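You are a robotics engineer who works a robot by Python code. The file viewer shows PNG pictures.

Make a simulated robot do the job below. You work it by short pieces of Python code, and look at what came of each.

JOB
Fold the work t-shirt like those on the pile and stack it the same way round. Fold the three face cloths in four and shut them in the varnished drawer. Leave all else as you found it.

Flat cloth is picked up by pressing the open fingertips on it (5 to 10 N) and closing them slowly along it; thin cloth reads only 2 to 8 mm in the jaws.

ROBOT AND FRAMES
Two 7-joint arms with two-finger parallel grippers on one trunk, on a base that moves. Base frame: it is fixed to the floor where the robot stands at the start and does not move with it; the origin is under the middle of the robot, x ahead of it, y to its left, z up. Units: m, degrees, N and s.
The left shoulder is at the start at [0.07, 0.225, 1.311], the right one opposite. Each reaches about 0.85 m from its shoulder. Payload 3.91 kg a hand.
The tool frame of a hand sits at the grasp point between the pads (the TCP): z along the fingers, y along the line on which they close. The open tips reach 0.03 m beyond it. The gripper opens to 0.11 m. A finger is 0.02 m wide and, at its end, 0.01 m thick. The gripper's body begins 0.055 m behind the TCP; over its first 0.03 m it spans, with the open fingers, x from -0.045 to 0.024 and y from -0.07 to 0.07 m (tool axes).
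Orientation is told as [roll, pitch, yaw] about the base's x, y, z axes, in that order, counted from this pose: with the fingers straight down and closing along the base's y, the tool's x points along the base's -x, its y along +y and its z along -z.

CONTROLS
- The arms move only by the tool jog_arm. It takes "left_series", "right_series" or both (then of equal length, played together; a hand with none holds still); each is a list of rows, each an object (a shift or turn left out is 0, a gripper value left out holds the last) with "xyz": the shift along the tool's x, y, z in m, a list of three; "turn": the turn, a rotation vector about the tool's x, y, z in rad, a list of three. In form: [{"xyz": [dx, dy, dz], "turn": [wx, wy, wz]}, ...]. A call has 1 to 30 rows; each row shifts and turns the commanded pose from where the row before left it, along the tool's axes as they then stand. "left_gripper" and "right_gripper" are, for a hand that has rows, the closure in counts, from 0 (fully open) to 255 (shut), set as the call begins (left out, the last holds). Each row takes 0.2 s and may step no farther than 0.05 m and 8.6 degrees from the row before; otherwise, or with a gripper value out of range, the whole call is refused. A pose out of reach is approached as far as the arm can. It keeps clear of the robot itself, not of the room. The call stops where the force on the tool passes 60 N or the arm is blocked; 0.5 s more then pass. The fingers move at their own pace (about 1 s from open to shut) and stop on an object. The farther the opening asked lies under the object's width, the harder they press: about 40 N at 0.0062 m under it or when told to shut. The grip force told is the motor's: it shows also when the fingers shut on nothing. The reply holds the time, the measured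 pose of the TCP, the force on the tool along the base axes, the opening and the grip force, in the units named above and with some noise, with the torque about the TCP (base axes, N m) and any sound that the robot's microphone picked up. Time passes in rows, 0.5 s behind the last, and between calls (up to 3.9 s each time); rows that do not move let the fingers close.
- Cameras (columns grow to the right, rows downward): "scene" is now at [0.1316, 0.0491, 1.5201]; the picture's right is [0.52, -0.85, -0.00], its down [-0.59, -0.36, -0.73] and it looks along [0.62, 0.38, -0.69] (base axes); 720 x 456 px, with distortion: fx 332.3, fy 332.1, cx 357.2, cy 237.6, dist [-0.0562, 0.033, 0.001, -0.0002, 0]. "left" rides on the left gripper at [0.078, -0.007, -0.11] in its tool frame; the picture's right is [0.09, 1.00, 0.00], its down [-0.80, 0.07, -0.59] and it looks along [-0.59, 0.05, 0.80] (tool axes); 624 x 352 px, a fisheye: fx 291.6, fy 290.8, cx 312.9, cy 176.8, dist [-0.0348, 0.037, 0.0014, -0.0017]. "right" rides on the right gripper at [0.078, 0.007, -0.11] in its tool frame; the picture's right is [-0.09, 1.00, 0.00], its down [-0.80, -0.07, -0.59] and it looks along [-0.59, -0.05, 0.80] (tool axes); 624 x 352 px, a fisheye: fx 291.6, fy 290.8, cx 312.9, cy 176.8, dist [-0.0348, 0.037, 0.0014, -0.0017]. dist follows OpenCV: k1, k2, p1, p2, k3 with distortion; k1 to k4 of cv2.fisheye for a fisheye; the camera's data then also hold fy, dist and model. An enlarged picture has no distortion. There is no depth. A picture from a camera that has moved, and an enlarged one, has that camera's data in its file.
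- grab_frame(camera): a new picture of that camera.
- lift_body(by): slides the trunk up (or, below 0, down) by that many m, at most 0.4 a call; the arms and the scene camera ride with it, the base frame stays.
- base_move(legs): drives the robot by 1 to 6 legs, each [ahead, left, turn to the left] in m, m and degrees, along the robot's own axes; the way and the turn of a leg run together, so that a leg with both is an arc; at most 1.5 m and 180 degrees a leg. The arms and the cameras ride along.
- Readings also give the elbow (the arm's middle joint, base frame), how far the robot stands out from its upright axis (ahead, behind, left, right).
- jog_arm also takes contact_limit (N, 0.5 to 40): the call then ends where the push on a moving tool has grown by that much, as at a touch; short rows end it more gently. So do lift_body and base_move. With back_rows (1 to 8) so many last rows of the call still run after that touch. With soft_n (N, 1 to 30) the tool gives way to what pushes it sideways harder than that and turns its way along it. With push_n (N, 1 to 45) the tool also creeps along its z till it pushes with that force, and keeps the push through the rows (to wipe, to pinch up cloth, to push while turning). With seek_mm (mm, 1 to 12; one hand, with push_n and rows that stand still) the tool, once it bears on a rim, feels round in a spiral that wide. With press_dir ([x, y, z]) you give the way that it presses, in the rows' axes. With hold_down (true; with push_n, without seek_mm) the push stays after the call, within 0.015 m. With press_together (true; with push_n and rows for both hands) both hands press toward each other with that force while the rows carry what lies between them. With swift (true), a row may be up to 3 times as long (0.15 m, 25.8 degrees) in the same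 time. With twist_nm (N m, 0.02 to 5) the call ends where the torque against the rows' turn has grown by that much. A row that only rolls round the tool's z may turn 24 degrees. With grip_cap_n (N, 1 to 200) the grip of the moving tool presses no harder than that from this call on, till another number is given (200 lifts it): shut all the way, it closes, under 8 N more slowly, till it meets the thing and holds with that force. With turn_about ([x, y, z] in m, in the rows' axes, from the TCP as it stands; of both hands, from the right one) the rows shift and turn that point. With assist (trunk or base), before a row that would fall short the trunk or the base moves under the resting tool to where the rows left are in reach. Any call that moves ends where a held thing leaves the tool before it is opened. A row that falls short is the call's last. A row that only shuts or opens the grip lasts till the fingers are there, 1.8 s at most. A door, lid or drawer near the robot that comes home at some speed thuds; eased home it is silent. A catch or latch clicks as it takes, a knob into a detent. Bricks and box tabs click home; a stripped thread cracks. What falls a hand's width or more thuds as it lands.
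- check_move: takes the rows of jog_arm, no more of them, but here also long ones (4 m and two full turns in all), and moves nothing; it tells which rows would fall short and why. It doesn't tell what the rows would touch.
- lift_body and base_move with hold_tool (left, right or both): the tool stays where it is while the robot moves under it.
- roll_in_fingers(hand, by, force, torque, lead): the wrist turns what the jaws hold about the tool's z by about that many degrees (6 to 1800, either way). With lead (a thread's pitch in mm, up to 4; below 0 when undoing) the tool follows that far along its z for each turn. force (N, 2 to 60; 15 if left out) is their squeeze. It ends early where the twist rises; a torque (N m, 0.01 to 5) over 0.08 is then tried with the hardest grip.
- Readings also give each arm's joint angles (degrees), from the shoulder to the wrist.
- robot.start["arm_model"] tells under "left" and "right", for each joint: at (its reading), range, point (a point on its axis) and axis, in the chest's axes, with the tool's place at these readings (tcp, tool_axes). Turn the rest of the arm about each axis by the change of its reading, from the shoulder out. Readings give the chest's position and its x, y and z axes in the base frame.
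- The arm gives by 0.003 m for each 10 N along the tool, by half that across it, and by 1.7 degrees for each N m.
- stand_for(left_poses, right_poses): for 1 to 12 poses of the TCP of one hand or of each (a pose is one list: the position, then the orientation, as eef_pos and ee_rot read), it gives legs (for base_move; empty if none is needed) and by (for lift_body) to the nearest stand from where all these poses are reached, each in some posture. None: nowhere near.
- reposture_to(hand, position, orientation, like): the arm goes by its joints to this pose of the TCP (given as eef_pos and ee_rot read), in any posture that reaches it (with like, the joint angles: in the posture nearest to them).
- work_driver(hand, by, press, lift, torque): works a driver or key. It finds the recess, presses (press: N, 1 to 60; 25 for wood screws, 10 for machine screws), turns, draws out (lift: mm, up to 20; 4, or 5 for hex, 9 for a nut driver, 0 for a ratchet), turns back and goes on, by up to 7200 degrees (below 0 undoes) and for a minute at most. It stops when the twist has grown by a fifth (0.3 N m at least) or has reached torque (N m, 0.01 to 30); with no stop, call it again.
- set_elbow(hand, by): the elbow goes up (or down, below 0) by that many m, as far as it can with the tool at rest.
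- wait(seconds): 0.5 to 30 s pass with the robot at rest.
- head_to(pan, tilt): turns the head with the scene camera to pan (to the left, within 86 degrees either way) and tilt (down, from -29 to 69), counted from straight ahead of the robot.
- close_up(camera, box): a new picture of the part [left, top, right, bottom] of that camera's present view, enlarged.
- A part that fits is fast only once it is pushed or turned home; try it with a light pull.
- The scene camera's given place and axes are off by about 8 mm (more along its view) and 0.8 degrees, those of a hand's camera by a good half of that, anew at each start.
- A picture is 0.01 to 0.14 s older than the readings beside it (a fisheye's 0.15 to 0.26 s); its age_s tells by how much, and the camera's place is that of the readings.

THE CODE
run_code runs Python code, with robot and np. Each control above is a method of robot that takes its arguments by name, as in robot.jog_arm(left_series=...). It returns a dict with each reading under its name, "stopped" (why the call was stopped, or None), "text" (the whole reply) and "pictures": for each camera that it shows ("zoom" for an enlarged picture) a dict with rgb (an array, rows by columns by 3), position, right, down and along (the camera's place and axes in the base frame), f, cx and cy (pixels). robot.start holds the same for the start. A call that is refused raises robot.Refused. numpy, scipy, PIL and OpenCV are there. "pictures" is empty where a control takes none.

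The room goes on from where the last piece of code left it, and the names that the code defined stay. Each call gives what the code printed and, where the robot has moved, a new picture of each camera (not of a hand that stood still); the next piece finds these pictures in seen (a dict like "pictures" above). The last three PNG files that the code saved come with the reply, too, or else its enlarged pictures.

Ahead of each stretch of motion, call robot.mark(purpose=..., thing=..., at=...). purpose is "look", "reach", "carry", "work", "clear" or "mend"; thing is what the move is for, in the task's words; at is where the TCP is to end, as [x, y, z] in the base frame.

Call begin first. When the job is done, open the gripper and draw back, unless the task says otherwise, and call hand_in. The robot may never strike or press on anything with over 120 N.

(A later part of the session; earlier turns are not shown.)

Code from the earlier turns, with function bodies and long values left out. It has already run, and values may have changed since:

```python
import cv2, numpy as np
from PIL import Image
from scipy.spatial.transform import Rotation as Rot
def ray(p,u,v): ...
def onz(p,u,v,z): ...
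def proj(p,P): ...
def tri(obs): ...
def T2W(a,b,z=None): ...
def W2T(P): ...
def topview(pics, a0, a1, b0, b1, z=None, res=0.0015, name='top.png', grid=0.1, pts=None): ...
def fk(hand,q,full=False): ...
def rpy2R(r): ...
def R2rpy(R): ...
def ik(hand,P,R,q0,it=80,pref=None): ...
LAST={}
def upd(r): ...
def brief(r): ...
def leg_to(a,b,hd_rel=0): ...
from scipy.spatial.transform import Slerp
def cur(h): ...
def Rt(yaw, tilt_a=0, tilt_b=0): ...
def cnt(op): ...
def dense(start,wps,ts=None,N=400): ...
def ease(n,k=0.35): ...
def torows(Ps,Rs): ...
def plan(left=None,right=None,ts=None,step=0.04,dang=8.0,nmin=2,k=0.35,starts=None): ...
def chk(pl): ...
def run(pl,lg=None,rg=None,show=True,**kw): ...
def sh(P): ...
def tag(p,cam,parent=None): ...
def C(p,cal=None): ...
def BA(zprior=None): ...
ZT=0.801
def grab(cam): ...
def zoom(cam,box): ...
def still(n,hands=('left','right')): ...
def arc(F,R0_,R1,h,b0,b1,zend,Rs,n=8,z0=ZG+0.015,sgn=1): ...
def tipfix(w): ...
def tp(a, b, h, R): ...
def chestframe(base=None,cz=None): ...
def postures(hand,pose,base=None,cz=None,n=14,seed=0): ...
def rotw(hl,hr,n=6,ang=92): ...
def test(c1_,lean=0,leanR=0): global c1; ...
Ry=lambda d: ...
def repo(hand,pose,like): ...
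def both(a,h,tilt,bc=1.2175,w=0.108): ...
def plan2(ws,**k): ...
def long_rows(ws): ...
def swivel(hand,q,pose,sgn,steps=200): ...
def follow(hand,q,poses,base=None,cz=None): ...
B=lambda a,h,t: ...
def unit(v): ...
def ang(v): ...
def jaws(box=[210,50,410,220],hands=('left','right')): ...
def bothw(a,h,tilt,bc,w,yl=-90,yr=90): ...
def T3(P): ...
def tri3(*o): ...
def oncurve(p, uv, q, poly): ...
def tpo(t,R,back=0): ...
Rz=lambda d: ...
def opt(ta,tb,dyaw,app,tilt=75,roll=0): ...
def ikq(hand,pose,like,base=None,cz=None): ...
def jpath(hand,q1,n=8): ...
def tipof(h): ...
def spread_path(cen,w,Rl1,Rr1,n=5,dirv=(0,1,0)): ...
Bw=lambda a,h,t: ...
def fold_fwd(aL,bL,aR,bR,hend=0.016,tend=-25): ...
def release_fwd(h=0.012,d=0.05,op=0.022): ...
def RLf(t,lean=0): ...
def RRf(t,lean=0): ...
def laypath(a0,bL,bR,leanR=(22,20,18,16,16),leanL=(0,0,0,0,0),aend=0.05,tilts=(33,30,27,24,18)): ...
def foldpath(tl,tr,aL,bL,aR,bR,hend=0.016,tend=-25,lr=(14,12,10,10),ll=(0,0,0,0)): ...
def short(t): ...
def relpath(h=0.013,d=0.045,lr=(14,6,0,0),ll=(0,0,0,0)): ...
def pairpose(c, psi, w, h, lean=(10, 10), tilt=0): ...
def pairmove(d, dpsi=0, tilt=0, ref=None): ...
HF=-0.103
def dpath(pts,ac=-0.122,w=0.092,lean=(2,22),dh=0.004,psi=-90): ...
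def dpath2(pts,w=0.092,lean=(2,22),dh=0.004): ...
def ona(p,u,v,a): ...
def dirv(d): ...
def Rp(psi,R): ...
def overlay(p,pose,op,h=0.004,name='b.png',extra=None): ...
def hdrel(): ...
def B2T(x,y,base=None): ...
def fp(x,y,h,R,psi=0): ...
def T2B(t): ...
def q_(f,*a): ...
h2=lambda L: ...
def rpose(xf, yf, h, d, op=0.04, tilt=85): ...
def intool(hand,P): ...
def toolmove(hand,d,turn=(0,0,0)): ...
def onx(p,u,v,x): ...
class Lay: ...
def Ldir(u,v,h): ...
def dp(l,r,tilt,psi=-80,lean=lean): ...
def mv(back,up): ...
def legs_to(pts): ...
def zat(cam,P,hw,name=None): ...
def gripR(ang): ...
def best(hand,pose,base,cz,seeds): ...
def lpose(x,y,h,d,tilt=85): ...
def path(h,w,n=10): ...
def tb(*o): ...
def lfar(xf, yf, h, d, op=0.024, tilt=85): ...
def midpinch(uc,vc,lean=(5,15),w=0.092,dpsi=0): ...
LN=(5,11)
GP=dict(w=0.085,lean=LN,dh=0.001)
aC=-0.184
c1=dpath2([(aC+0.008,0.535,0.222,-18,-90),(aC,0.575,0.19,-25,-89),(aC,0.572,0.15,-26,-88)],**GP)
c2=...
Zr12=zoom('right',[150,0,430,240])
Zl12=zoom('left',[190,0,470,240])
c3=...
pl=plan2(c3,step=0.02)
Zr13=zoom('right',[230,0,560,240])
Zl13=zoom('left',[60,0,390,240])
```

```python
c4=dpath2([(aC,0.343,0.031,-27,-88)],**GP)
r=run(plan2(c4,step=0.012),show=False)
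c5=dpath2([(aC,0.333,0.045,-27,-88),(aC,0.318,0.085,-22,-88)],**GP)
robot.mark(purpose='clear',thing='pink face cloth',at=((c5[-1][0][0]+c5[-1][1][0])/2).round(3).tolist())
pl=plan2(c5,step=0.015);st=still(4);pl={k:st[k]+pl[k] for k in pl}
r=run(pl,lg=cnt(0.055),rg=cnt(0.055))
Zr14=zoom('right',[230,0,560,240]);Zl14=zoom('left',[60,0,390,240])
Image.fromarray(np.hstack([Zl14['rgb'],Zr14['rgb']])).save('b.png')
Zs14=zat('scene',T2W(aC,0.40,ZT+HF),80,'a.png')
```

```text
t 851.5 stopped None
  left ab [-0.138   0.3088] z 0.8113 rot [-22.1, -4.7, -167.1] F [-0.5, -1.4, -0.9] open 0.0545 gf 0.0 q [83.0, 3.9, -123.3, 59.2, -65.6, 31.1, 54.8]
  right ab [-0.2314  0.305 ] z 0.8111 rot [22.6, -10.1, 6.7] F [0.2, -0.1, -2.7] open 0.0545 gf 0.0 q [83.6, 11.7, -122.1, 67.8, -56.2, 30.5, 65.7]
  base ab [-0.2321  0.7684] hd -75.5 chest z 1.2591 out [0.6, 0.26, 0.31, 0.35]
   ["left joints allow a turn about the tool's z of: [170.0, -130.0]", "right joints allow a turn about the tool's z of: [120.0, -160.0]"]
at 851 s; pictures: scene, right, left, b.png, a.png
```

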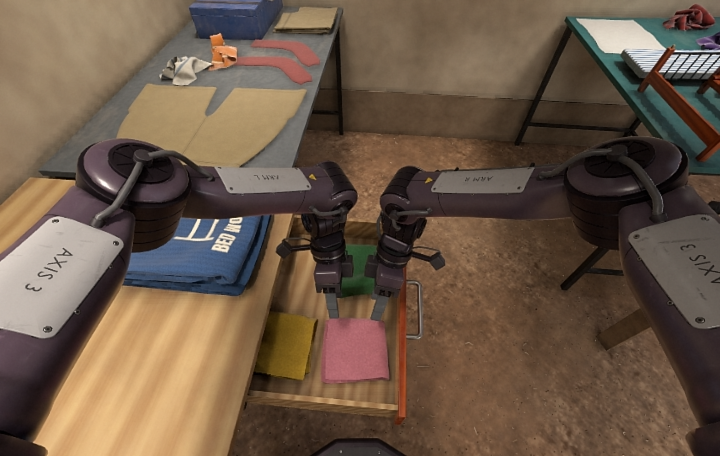

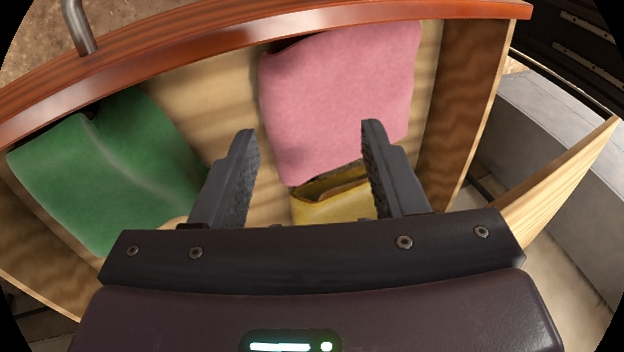

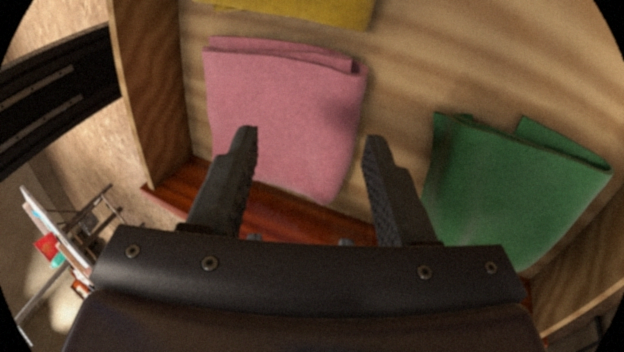

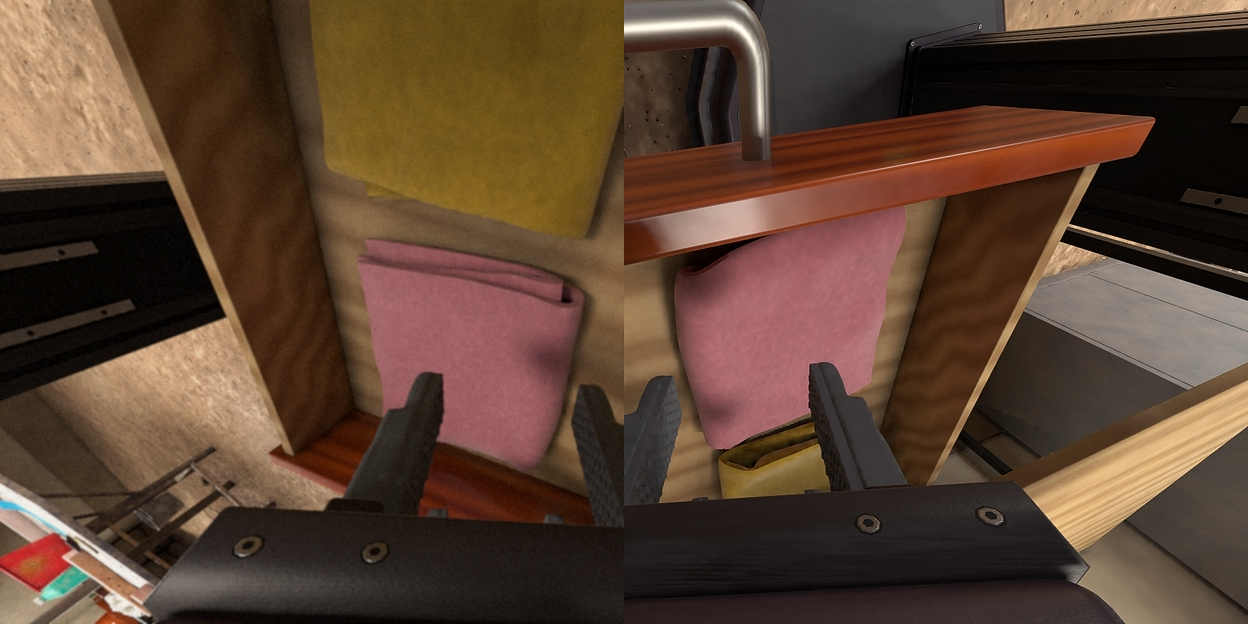

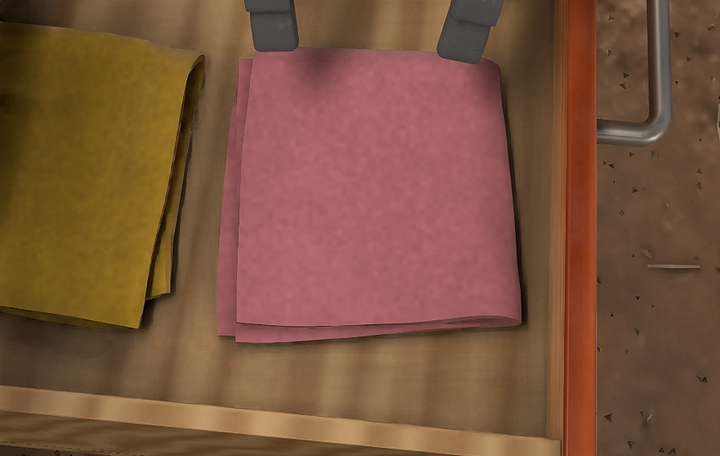

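```python
def gam(z,g=0.65): im=z['rgb'].astype(float);return np.clip(255*(im/255)**g,0,255).astype(np.uint8)
Gl=zoom('left',[405,85,624,304]);Image.fromarray(gam(Gl)).save('a.png')
Gr=zoom('right',[0,65,225,290]);Image.fromarray(gam(Gr)).save('b.png')
Gs=zat('scene',T2W(-0.19,0.18,ZT+HF),50);Image.fromarray(gam(Gs)).save('c.png')
```

```text
at 851 s; pictures: a.png, b.png, c.png
```

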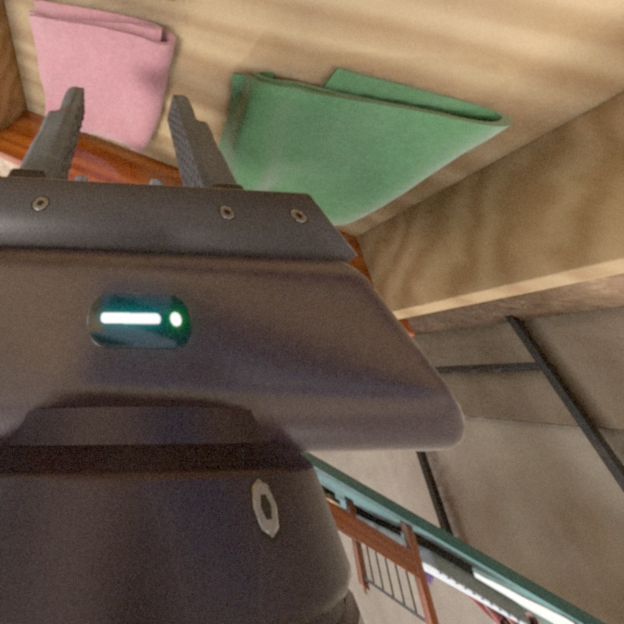

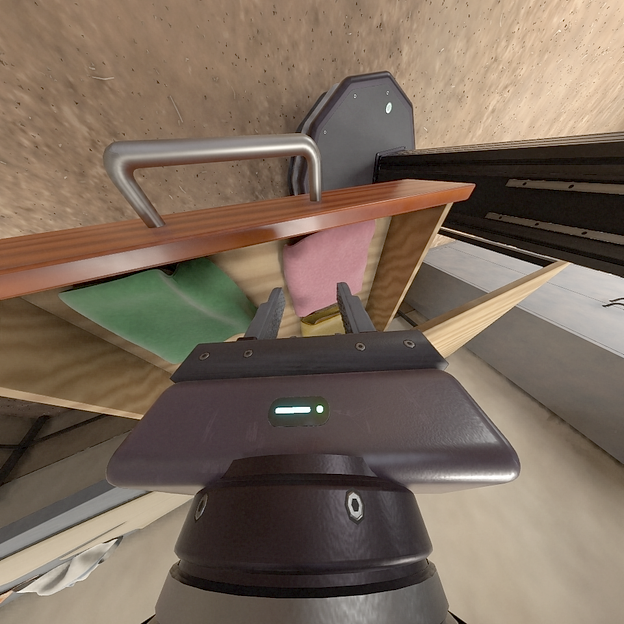

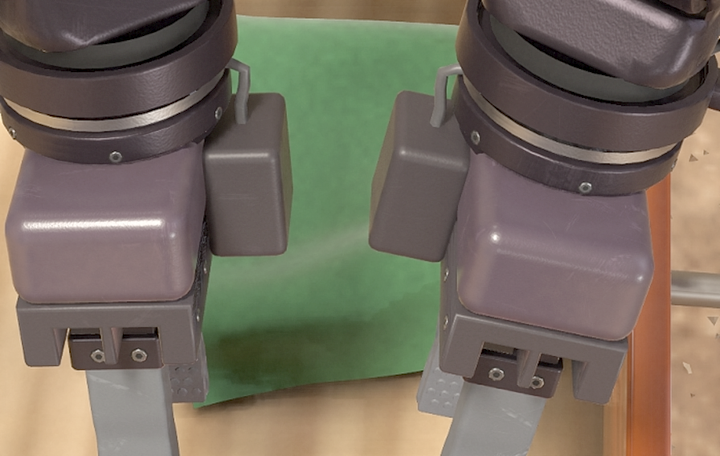

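```python
Pg=tri3((Gl,233,73),(Gs,194,406));print('H',Pg[2]-ZT-HF)
zf=ZT+HF
print([T3(onz(Gl,*uv,zf+h_)).round(4) for uv,h_ in[((233,73),0.005),((255,76),0.018),((290,84),0.02),((350,95),0.017),((272,73),0.006),((339,68),0.003)]])
print([T3(onz(Gs,*uv,zf+0.007)).round(4) for uv in[(194,406),(260,392),(330,381),(420,372)]])
Gl2=zoom('left',[420,90,520,170]);Image.fromarray(gam(Gl2)).save('a.png')
```

```text
[-0.1367  0.257  -0.0983] err [0.0008 0.0008]
H 0.00467959967217936
[array([-0.1371,  0.2564, -0.098 ]), array([-0.1291,  0.2423, -0.085 ]), array([-0.1269,  0.2182, -0.083 ]), array([-0.124 ,  0.1796, -0.086 ]), array([-0.1279,  0.2295, -0.097 ]), array([-0.1126,  0.1907, -0.1   ])]
[array([-0.1365,  0.2589, -0.096 ]), array([-0.1587,  0.2515, -0.096 ]), array([-0.1826,  0.2451, -0.096 ]), array([-0.2136,  0.2388, -0.096 ])]
at 851 s; pictures: a.png
```

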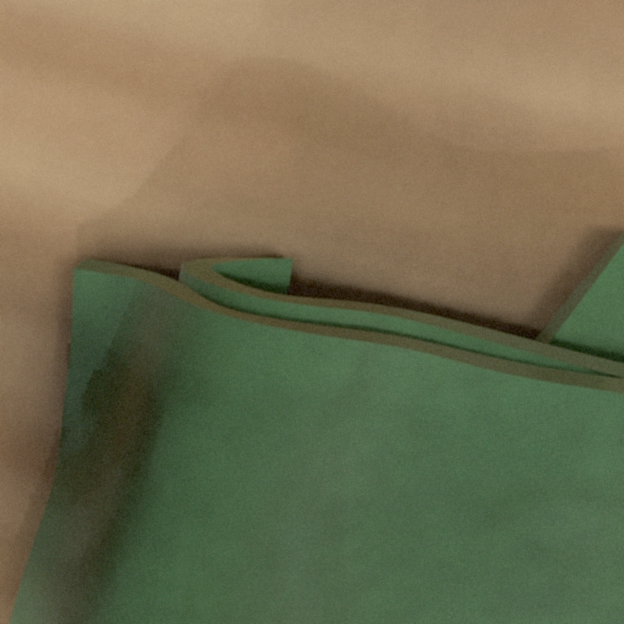

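```python
Cg=np.array([-0.137,0.257]);ps=14
jc=Cg+0.0225*dirv(180+ps)+0.005*dirv(ps-90)
Rg=Rp(ps,RLf(0,0))
gl=tp(*jc,HF+0.035,Rg)
hd=hdrel()
wr=tp(*B2T(0.34,-0.2),0.17,Rp(hd+10,RRf(20,5)))
def mix(A_,B_,t,tr=None): return (A_[0]+(B_[0]-A_[0])*t,Slerp([0,1],Rot.from_matrix([A_[1],B_[1]]))(t if tr is None else tr).as_matrix())
ml=mix(cur('left'),gl,0.4,0.3);ml=(ml[0]+[0,0,0.015],ml[1]);mr=mix(cur('right'),wr,0.5)
pl=plan(left=[ml,gl],right=[mr,wr],ts=[0.4,1],step=0.035);chk(pl)
print(follow('left',LAST['left_joint angles'],[ml,gl]))
```

```text
21 rows: right hand would fall short: row 18, 19, 20, 21 (row 18: joint 4 at its end (1 is at the shoulder); short by 0.006 m and 1.0 degrees; the last pose is in reach with the trunk moved by 0.05 m; with assist the robot looks for a place from which the rows are in reach)
(array([  68.7089,    2.2112, -102.6781,   48.363 ,  -65.8186,   -7.2747,
        145.3996]), np.float64(3.64275408404521e-16), np.float64(3.9389039332672595e-14))
at 851 s; pictures: scene
```

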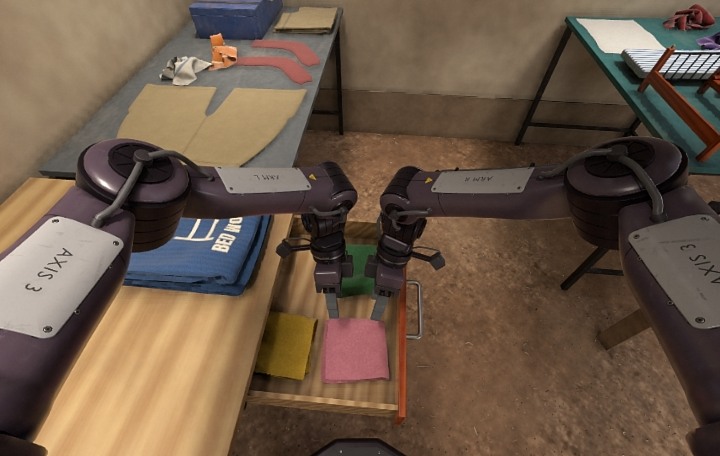

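```python
wr=tp(*B2T(0.41,-0.2),0.12,Rp(hd+10,RRf(15,5)));mr=mix(cur('right'),wr,0.5)
pl=plan(left=[ml,gl],right=[mr,wr],ts=[0.4,1],step=0.035)
t_=robot.check_move(**pl)['text'];print(t_)
if 'every row' in t_:
    robot.mark(purpose='mend',thing='green face cloth corner',at=(gl[0]-[0,0,0.03]).round(3).tolist())
    r=run(pl,lg=cnt(0.036),rg=cnt(0.024))
    Gl3=zoom('left',[220,30,410,220]);im=overlay(Gl3,tp(*jc,HF+0.003,Rg),0.036,name=None)
    Image.fromarray(gam({'rgb':im})).save('a.png')
    Gs3=zat('scene',T2W(-0.16,0.24,ZT+HF),40);im=overlay(Gs3,tp(*jc,HF+0.003,Rg),0.036,name=None);Image.fromarray(gam({'rgb':im})).save('b.png')
```

```text
every row is in reach
t 856.6 stopped None
  left ab [-0.1592  0.2472] z 0.7626 rot [0.1, -0.1, -67.3] F [-1.6, -0.3, 0.7] open 0.0356 gf 0.1 q [68.5, 2.5, -102.1, 49.3, -66.1, -8.4, 145.6]
  right ab [-0.397   0.3492] z 0.9498 rot [-15.3, -4.8, 25.9] F [0.3, 0.3, 0.4] open 0.0248 gf 0.1 q [109.1, 63.0, -124.0, 130.5, -58.4, -13.7, 51.5]
  base ab [-0.2321  0.7684] hd -75.5 chest z 1.2593 out [0.59, 0.26, 0.29, 0.56]
   ["left joints allow a turn about the tool's z of: [350.0, -120.0]", "right joints allow a turn about the tool's z of: [120.0, -220.0]"]
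at 857 s; pictures: scene, right, left, a.png, b.png
```

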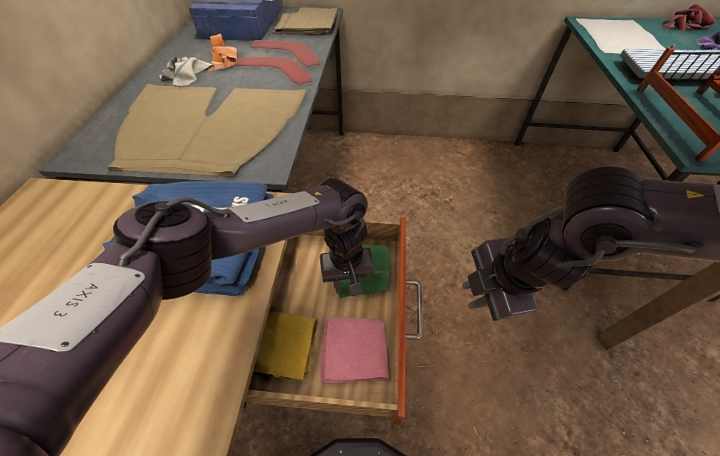

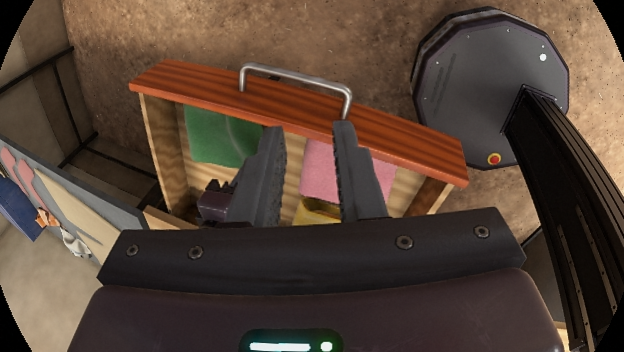

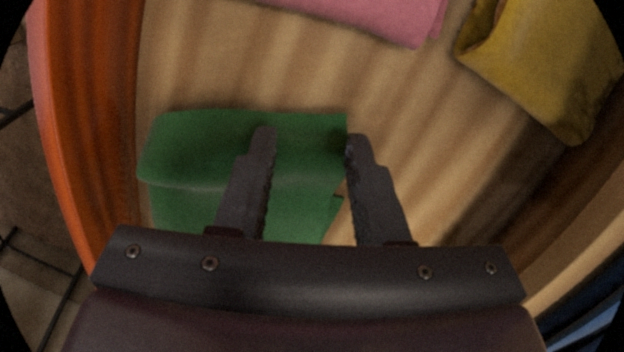

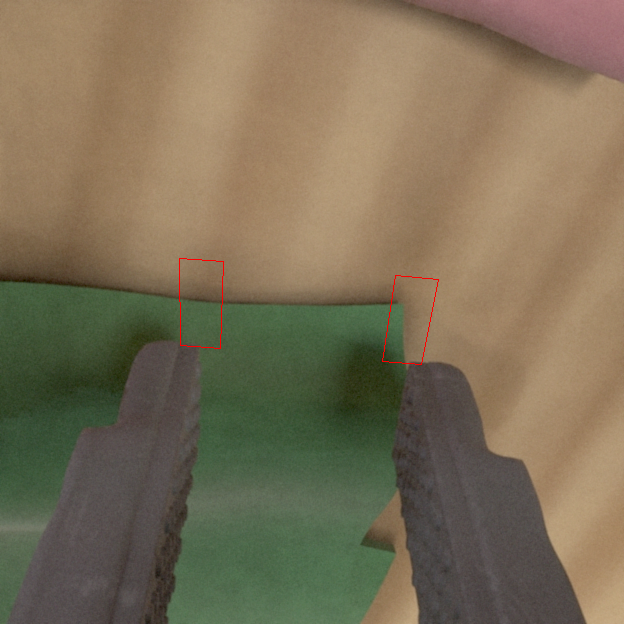

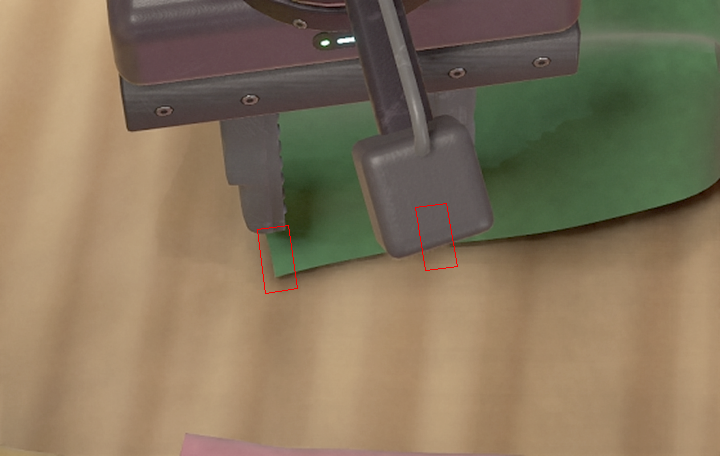

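```python
jc2=jc+0.002*dirv(180+ps)+0.002*dirv(ps-90)
gl2=tp(*jc2,HF+0.007,Rg)
r=run(plan(left=[gl2],step=0.012),show=False)
r=run(still(5,('left',)),push_n=8,show=False);print(LAST['left_ft_force'],tipof('left')-[0,0,HF])
r=run(still(10,('left',)),lg=255,push_n=8,grip_cap_n=7)
Gl4=zoom('left',[220,30,410,220]);Image.fromarray(gam(Gl4)).save('a.png')
```

```text
[-0.7, -0.8, 7.5] [-0.1588  0.2437 -0.0005]
t 863.3 stopped None
  left ab [-0.1598  0.244 ] z 0.7273 rot [0.1, -0.3, -67.0] F [-1.6, -0.9, 8.0] open 0.0059 gf 8.5 q [64.5, -2.4, -103.6, 38.2, -62.2, -6.8, 140.5]
  right ab [-0.3966  0.3496] z 0.9505 rot [-15.3, -4.7, 25.9] F [0.6, 1.0, 0.1] open 0.0248 gf 0.0 q [109.1, 62.8, -123.9, 130.4, -58.4, -13.6, 51.6]
  base ab [-0.2321  0.7684] hd -75.5 chest z 1.2593 out [0.59, 0.26, 0.28, 0.56]
   ["left joints allow a turn about the tool's z of: [340.0, -130.0]"]
at 863 s; pictures: scene, left, a.png
```

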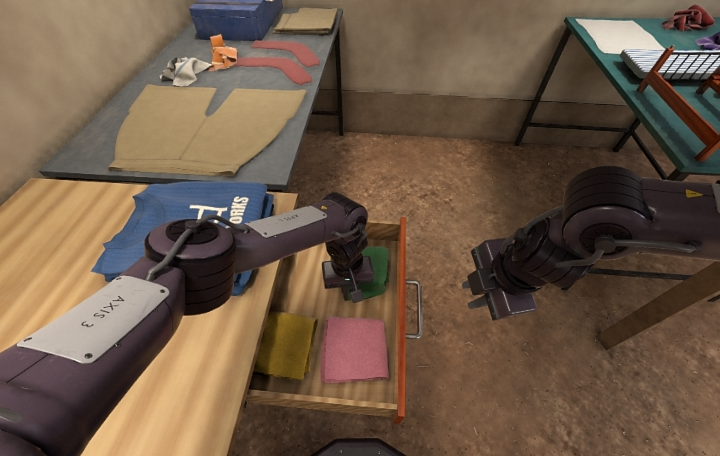

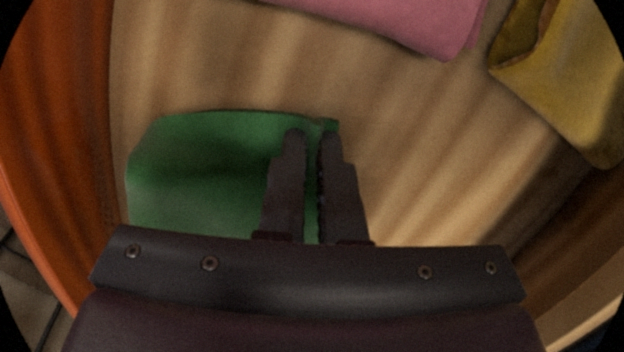

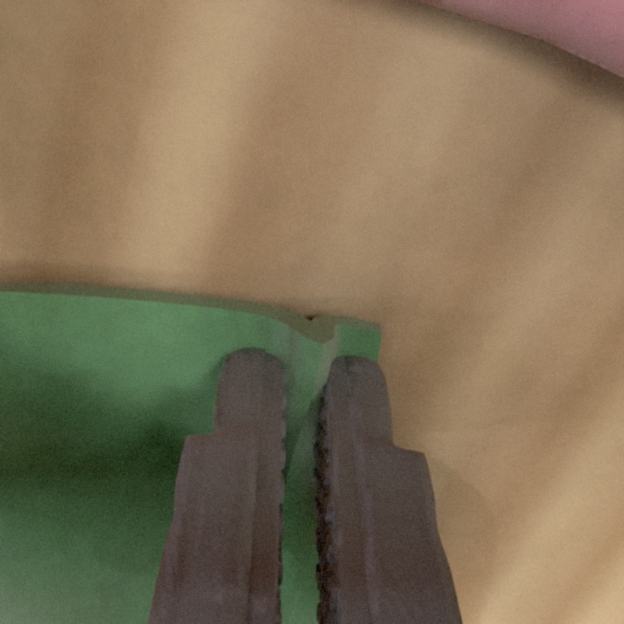

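```python
w1=tp(-0.165,0.225,HF+0.08,Rp(8,RLf(3)));w2=tp(-0.175,0.205,HF+0.17,Rp(-10,RLf(8)))
pl=plan(left=[w1,w2],step=0.022);pl={'left_series':still(2,('left',))['left_series']+pl['left_series']}
t_=robot.check_move(**pl)['text'];print(t_)
robot.mark(purpose='mend',thing='green face cloth',at=w2[0].round(3).tolist())
r=run(pl,lg=255,grip_cap_n=25)
Gl5=zoom('left',[170,0,450,240]);Image.fromarray(gam(Gl5)).save('a.png')
Gs5=zat('scene',T2W(-0.18,0.2,ZT+HF+0.08),70);Image.fromarray(gam(Gs5)).save('b.png')
Gr5=zat('right',T2W(-0.18,0.2,ZT+HF+0.08),80);Image.fromarray(gam(Gr5)).save('c.png')
```

```text
every row is in reach
t 866.4 stopped None
  left ab [-0.1775  0.2045] z 0.8951 rot [7.6, 0.4, -90.7] F [-0.5, -3.2, -1.0] open 0.0046 gf 22.3 q [85.4, -7.0, -106.7, 45.3, -80.0, 2.1, 128.3]
  right ab [-0.3965  0.3493] z 0.9504 rot [-15.3, -4.8, 25.8] F [1.0, 1.4, 0.2] open 0.0248 gf 0.1 q [109.2, 62.9, -123.8, 130.6, -58.6, -13.6, 51.8]
  base ab [-0.2321  0.7684] hd -75.5 chest z 1.2587 out [0.61, 0.26, 0.28, 0.56]
   ["left joints allow a turn about the tool's z of: [330.0, -40.0]"]
at 867 s; pictures: scene, left, a.png, b.png, c.png
```

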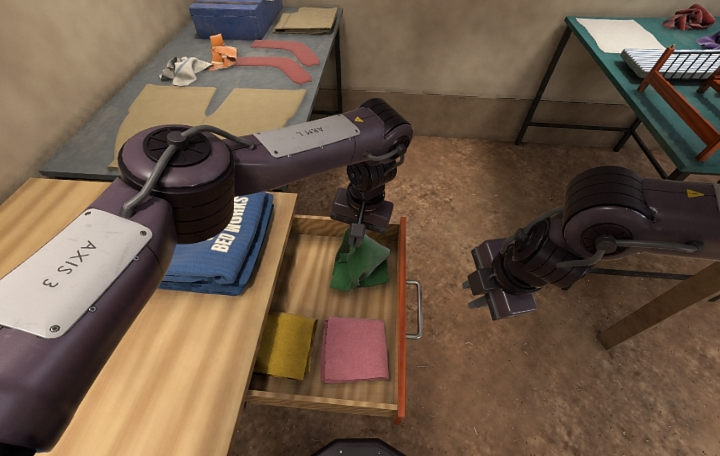

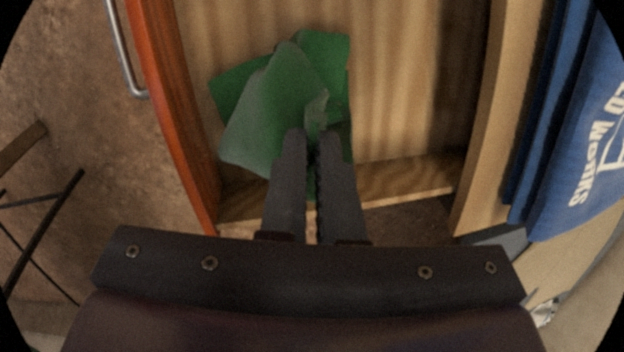

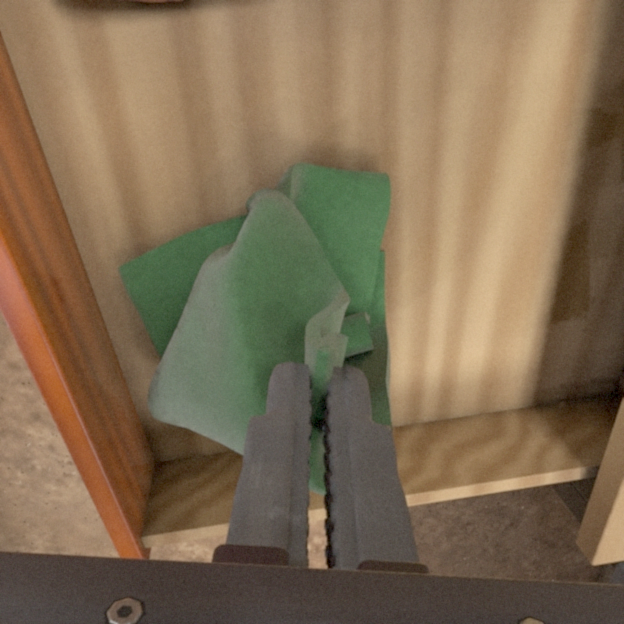

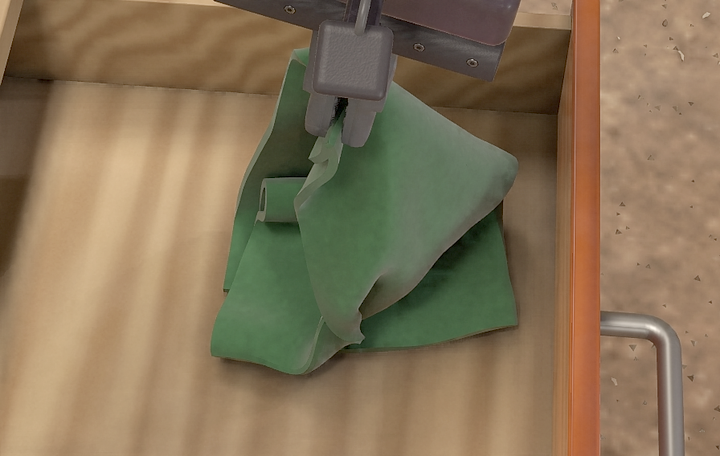

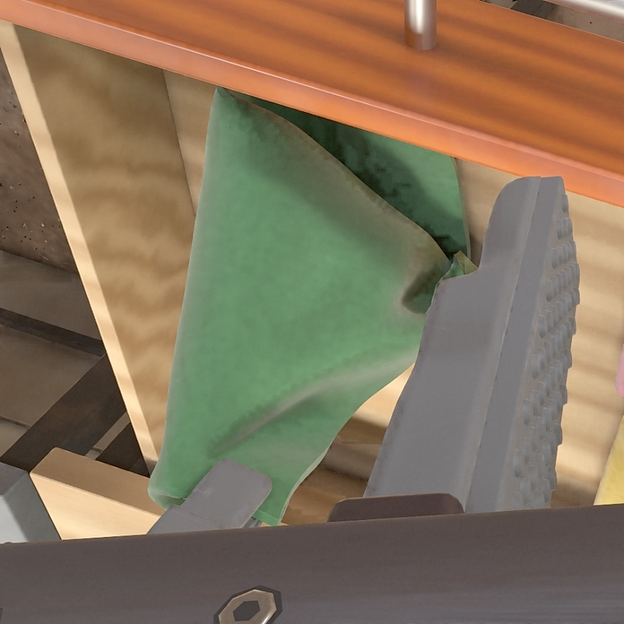

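```python
o_,d_=ray(Gs5,345,330);Gs6=zat('scene',o_+d_*0.85,20);Image.fromarray(gam(Gs6)).save('a.png')
o_,d_=ray(Gl5,275,205);Gl6=zat('left',o_+d_*0.3,35);Image.fromarray(gam(Gl6)).save('b.png')
```

```text
at 867 s; pictures: a.png, b.png
```

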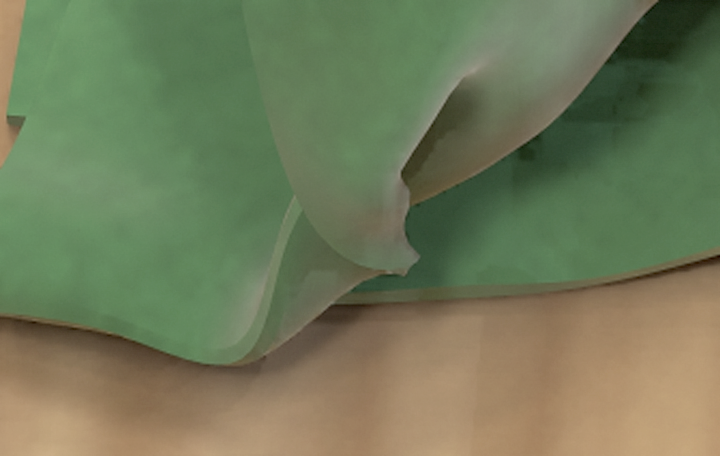

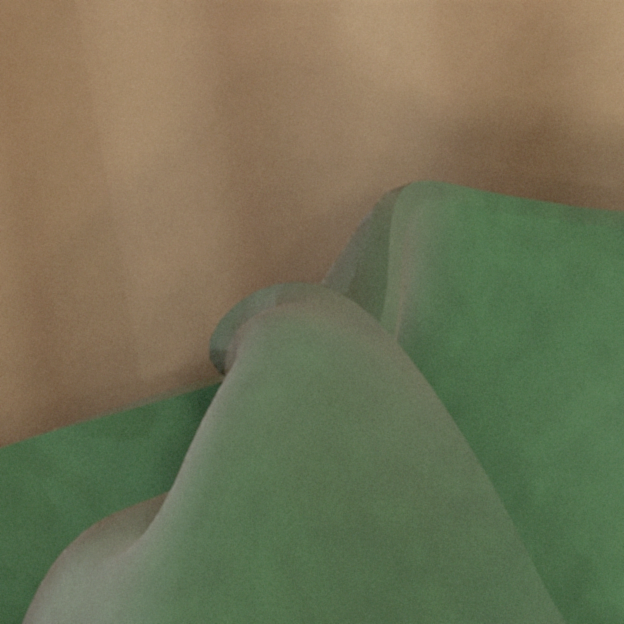

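```python
hd=hdrel()
hl_=tp(*B2T(0.51,0.06),0.468,Rp(hd-56,RLf(48,8)))
robot.mark(purpose='mend',thing='green face cloth',at=hl_[0].round(3).tolist())
upd(robot.lift_body(by=0.18))
m_=mix(cur('left'),hl_,0.5,0.4);m_=(m_[0]+[0,0,0.03],m_[1])
pl=plan(left=[m_,hl_],step=0.03);chk(pl)
print(follow('left',LAST['left_joint angles'],path('left',[m_,hl_])))
```

```text
24 rows: every row is in reach
(array([ 107.2923,   61.4395, -105.5903,  117.9239,  -36.7326,   13.0175,
          5.1147]), np.float64(3.030954607830199e-16), np.float64(4.802684688021115e-14))
at 870 s; pictures: scene, right, left
```

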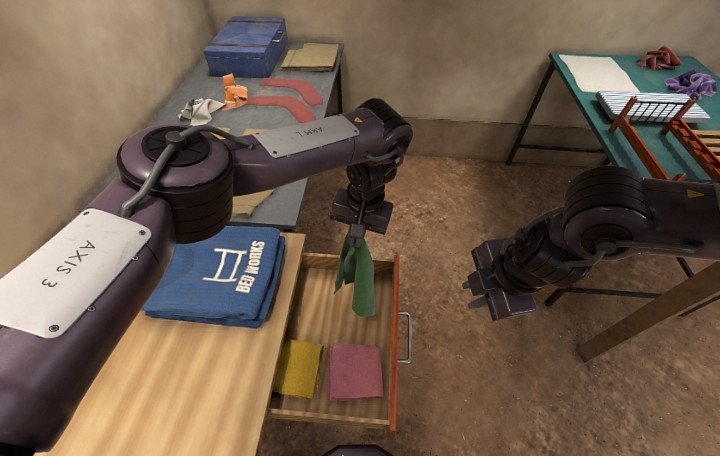

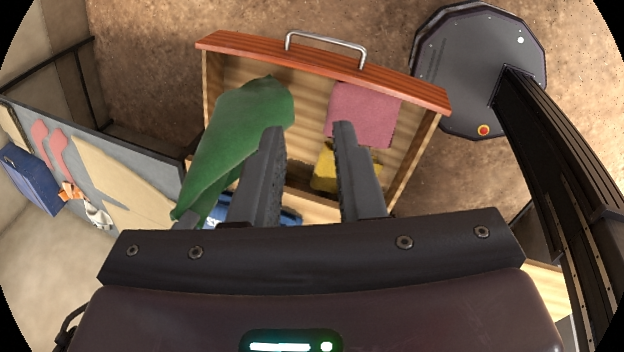

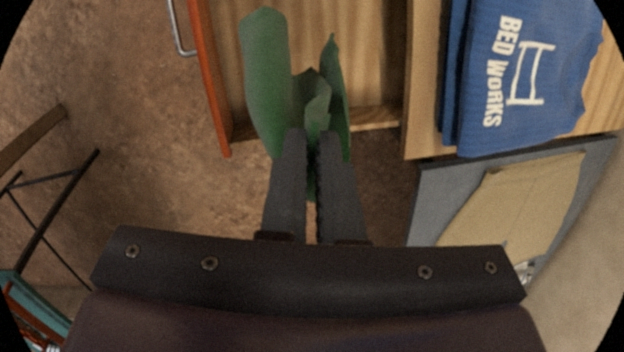

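```python
Zt=zoom('scene',[560,30,720,131]);Image.fromarray(Zt['rgb']).save('c.png')
r=run(pl)
Gs7=zat('scene',T2W(*tipof('left')[:2],ZT+0.3),110);Image.fromarray(gam(Gs7)).save('a.png')
Gl7=zoom('left',[60,0,350,240]);Image.fromarray(gam(Gl7)).save('b.png')
```

```text
t 880.2 stopped None
  left ab [-0.1035  0.279 ] z 1.289 rot [48.4, -5.1, 132.6] F [-1.5, 0.2, -4.4] open 0.0046 gf 21.9 q [114.4, 60.4, -113.6, 119.3, -32.8, 13.1, 7.6]
  right ab [-0.3959  0.3491] z 1.1303 rot [-15.3, -4.7, 25.9] F [0.3, 0.1, 0.7] open 0.0248 gf 0.1 q [110.1, 62.9, -124.8, 130.6, -58.2, -13.3, 51.7]
  base ab [-0.2321  0.7684] hd -75.5 chest z 1.4376 out [0.55, 0.26, 0.55, 0.56]
   ["left joints allow a turn about the tool's z of: [190.0, -170.0]"]
at 881 s; pictures: scene, left, c.png, a.png, b.png
```

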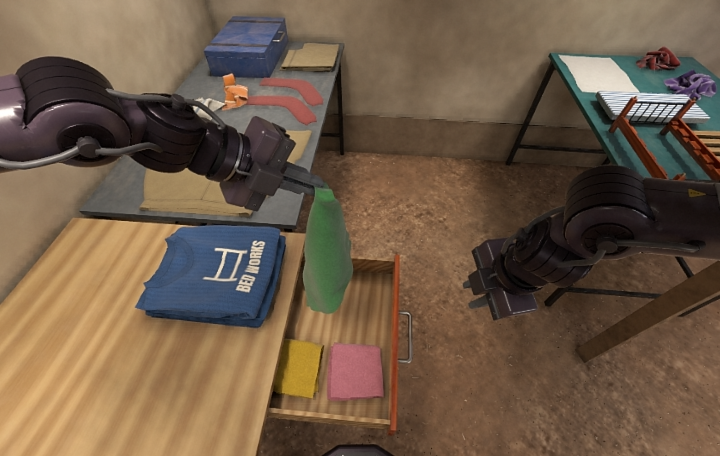

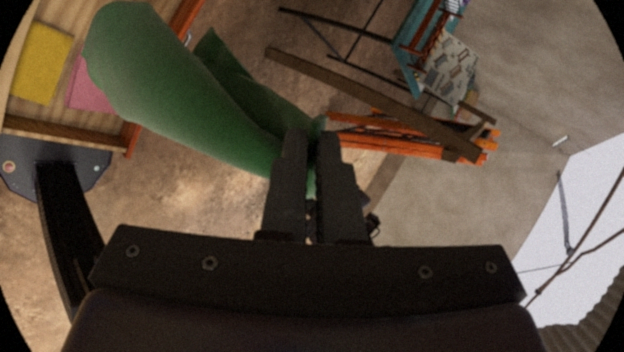

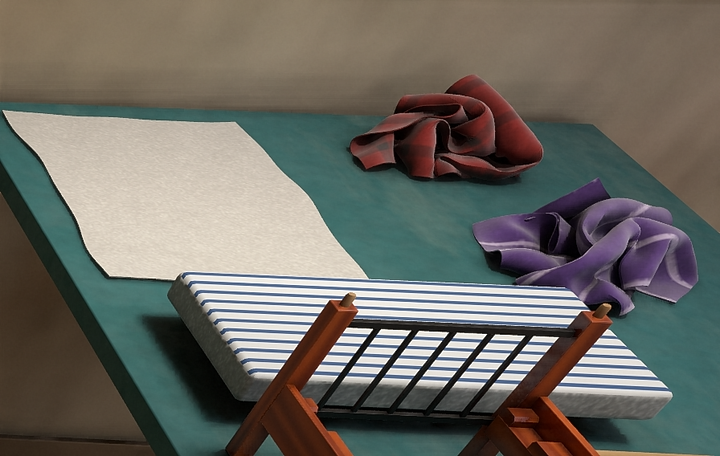

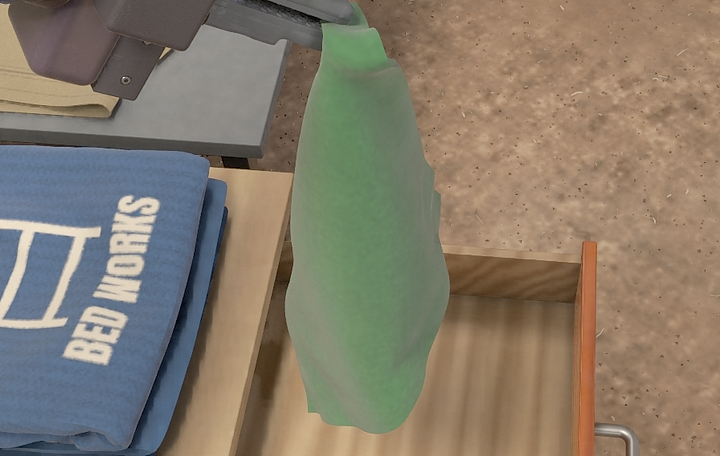

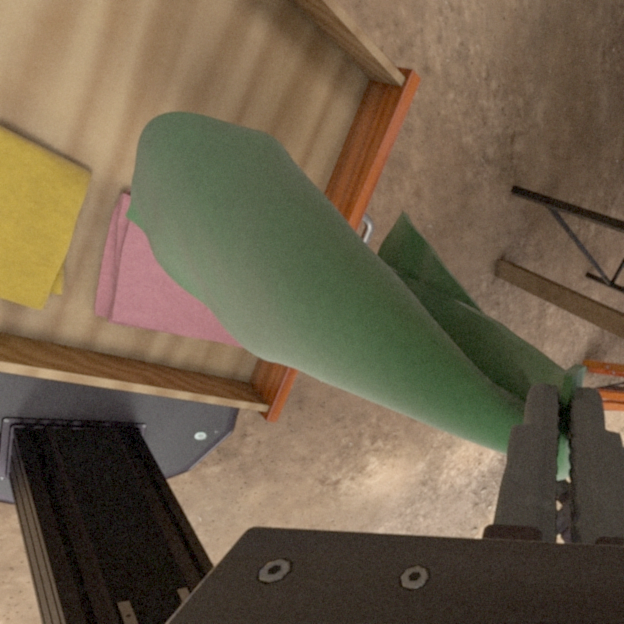

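```python
Hr=grab('right');Image.fromarray(gam({'rgb':cv2.resize(Hr['rgb'],None,fx=1.5,fy=1.5)})).save('a.png')
Gr7=zat('right',T2W(*tipof('left')[:2],ZT+0.2),100);Image.fromarray(gam(Gr7)).save('b.png')
Gs7b=zoom('scene',[295,170,365,230]);Image.fromarray(gam(Gs7b)).save('c.png')
```

```text
at 883 s; pictures: a.png, b.png, c.png
```

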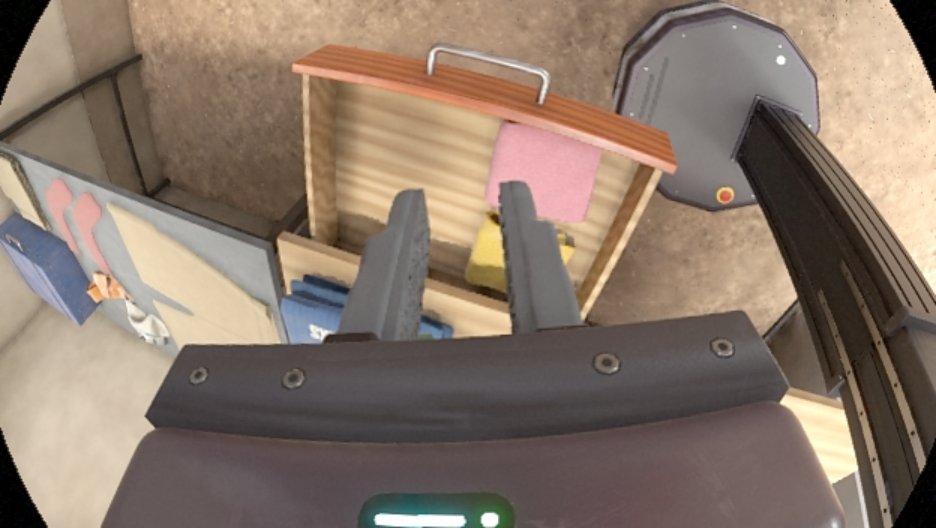

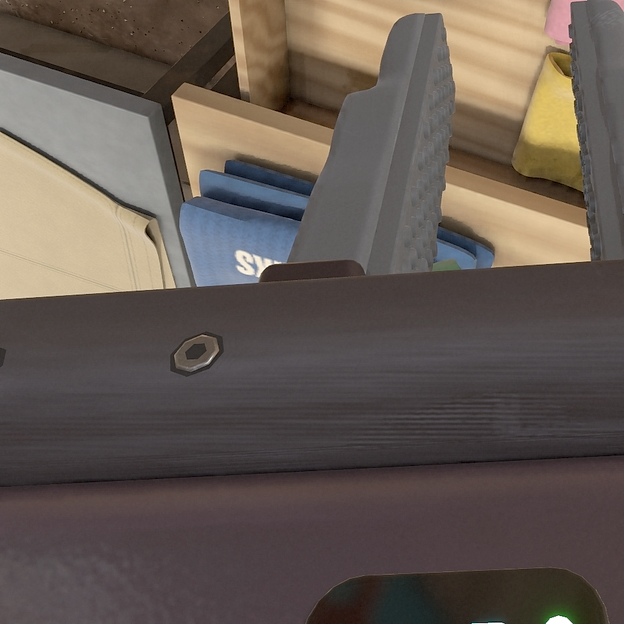

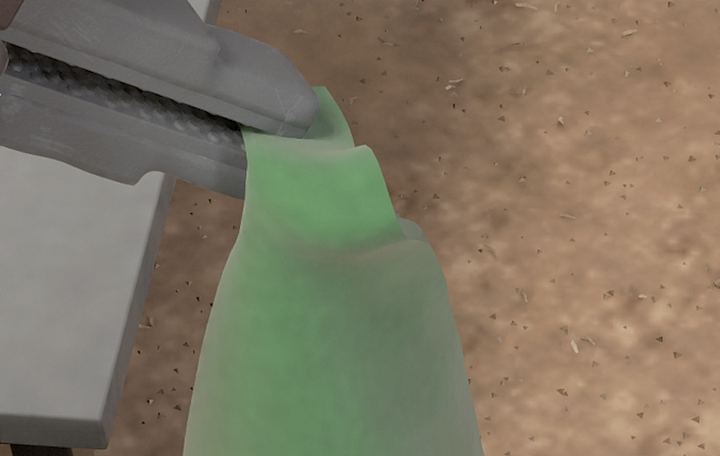

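```python
Fn=(*W2T(np.array(LAST['robot x, y, heading'][:2])),hdrel());F=Fn
for uv in[(440,197),(425,160),(450,285)]:
    P_,e_=tri([(Gl7,403,213),(Gs7,*uv)]);print(uv,T2B(T3(P_)).round(3),np.round(e_,4))
A=cur('left')[0]+cur('left')[1][:,2]*0.03
o_,d_=ray(Gl7,403,213)
for t_ in np.arange(0.25,0.42,0.03): print(round(t_,2),T2B(T3(o_+d_*t_)).round(3),round(np.linalg.norm(o_+d_*t_-A),3),proj(Gs7,o_+d_*t_).round())
robot.mark(purpose='mend',thing='green face cloth',at=T2W(0.257,0.617,ZT+0.49).round(3).tolist())
r=robot.base_move(legs=legs_to([(-0.229,0.781,-25.4)]));brief(r)
F=(*W2T(np.array(LAST['robot x, y, heading'][:2])),hdrel());print(F)
```

```text
(440, 197) [0.553 0.018 0.267] [0.0036 0.0036]
(425, 160) [0.555 0.031 0.296] [0.0095 0.0095]
(450, 285) [ 0.543 -0.001  0.207] [0.0172 0.0172]
0.25 [0.546 0.062 0.333] 0.14 [[360. 145.]]
0.28 [0.548 0.047 0.307] 0.166 [[389. 169.]]
0.31 [0.55  0.031 0.282] 0.193 [[416. 191.]]
0.34 [0.552 0.015 0.256] 0.221 [[441. 212.]]
0.37 [ 0.553 -0.001  0.231] 0.249 [[465. 232.]]
0.4 [ 0.555 -0.016  0.205] 0.278 [[487. 251.]]
t 886.2 stopped None
  left ab [0.2581 0.6443] z 1.289 rot [48.4, -5.0, -167.7] F [-1.3, -1.4, -5.0] open 0.0046 gf 21.8 q [114.5, 60.5, -113.7, 119.3, -32.8, 13.1, 7.2]
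  right ab [0.0506 0.4263] z 1.1302 rot [-15.3, -4.7, 85.7] F [-1.1, 2.7, 0.2] open 0.0248 gf 0.1 q [110.1, 62.9, -124.8, 130.6, -58.2, -13.3, 51.7]
  base ab [-0.2292  0.7766] hd -15.7 chest z 1.4376 out [0.55, 0.26, 0.55, 0.56]
(np.float64(-0.22919516051973993), np.float64(0.7766025670359885), np.float64(-24.68))
at 886 s; pictures: scene, right, left
```

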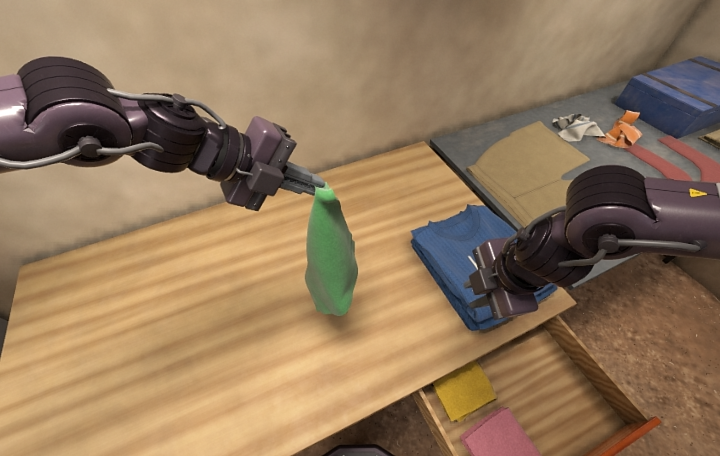

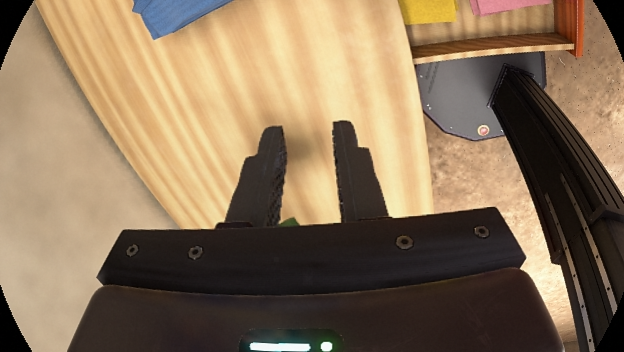

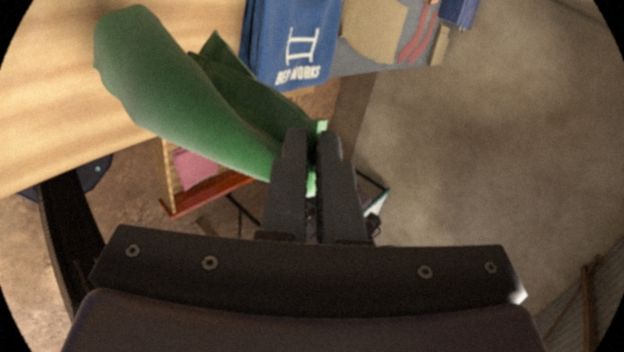

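```python
hl_=fp(0.45,0.07,0.468,RLf(50,8),-100)
rp_=lpose(0.415,-0.075,0.26,70)
pl=plan(left=[hl_],right=[rp_],step=0.03,dang=7);chk(pl)
print(follow('left',LAST['left_joint angles'],path('left',[hl_])))
print(follow('right',LAST['right_joint angles'],path('right',[rp_])))
for P_,R_ in path('right',[rp_],5): print(T3(P_+R_@[0.085,0,-0.11]).round(3),T3(P_-R_[:,2]*0.25).round(3))
```

```text
16 rows: every row is in reach
(array([ 116.6955,   49.9605, -120.5481,  102.4653,  -37.0708,   54.1857,
        -29.6716]), np.float64(1.9675159943996247e-16), np.float64(5.266850238247941e-14))
(array([  58.2982,   59.3888, -123.4544,   99.7452,   36.8277,   31.6899,
         57.5811]), np.float64(3.64275408404521e-16), np.float64(3.535971893609176e-14))
[0.001 0.342 0.428] [-0.018  0.422  0.57 ]
[-0.004  0.341  0.372] [-0.038  0.373  0.529]
[-0.004  0.355  0.31 ] [-0.057  0.338  0.464]
[0.001 0.386 0.246] [-0.072  0.325  0.379]
[0.013 0.431 0.188] [-0.08   0.337  0.284]
at 891 s; pictures: scene
```

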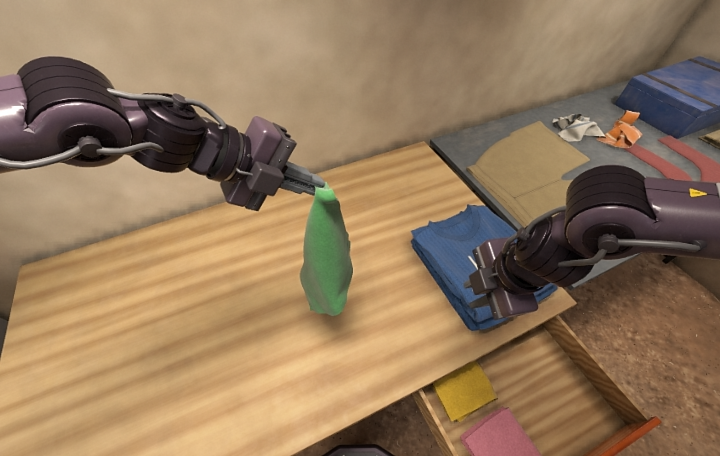

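```python
robot.mark(purpose='mend',thing='green face cloth second corner',at=rp_[0].round(3).tolist())
r=run(pl)
robot.wait(seconds=1.0)
PBe=T2W(*B2T(0.45,0.03,F),ZT+0.25)
Gh=zat('scene',PBe+[0,0,0.04],95);Gr=zat('right',PBe,135);Gl=zat('left',PBe,110)
for n_,z_ in zip('abc',(Gh,Gr,Gl)): Image.fromarray(gam(z_)).save(n_+'.png')
```

```text
t 894.3 stopped None
  left ab [0.2252 0.6686] z 1.2886 rot [50.0, -5.0, 148.2] F [-3.2, -2.0, -3.8] open 0.0046 gf 21.8 q [115.9, 50.7, -118.5, 103.5, -39.0, 53.0, -30.2]
  right ab [0.0956 0.5139] z 1.0631 rot [1.5, -84.9, 53.0] F [-7.5, -0.7, -1.8] open 0.0248 gf 0.1 q [53.7, 61.3, -117.0, 100.4, 32.4, 33.1, 55.0]
  base ab [-0.2292  0.7766] hd -15.7 chest z 1.4384 out [0.59, 0.26, 0.52, 0.56]
   ["left joints allow a turn about the tool's z of: [160.0, -220.0]", "right joints allow a turn about the tool's z of: [130.0, -240.0]"]
at 896 s; pictures: scene, right, left, a.png, b.png, c.png
```

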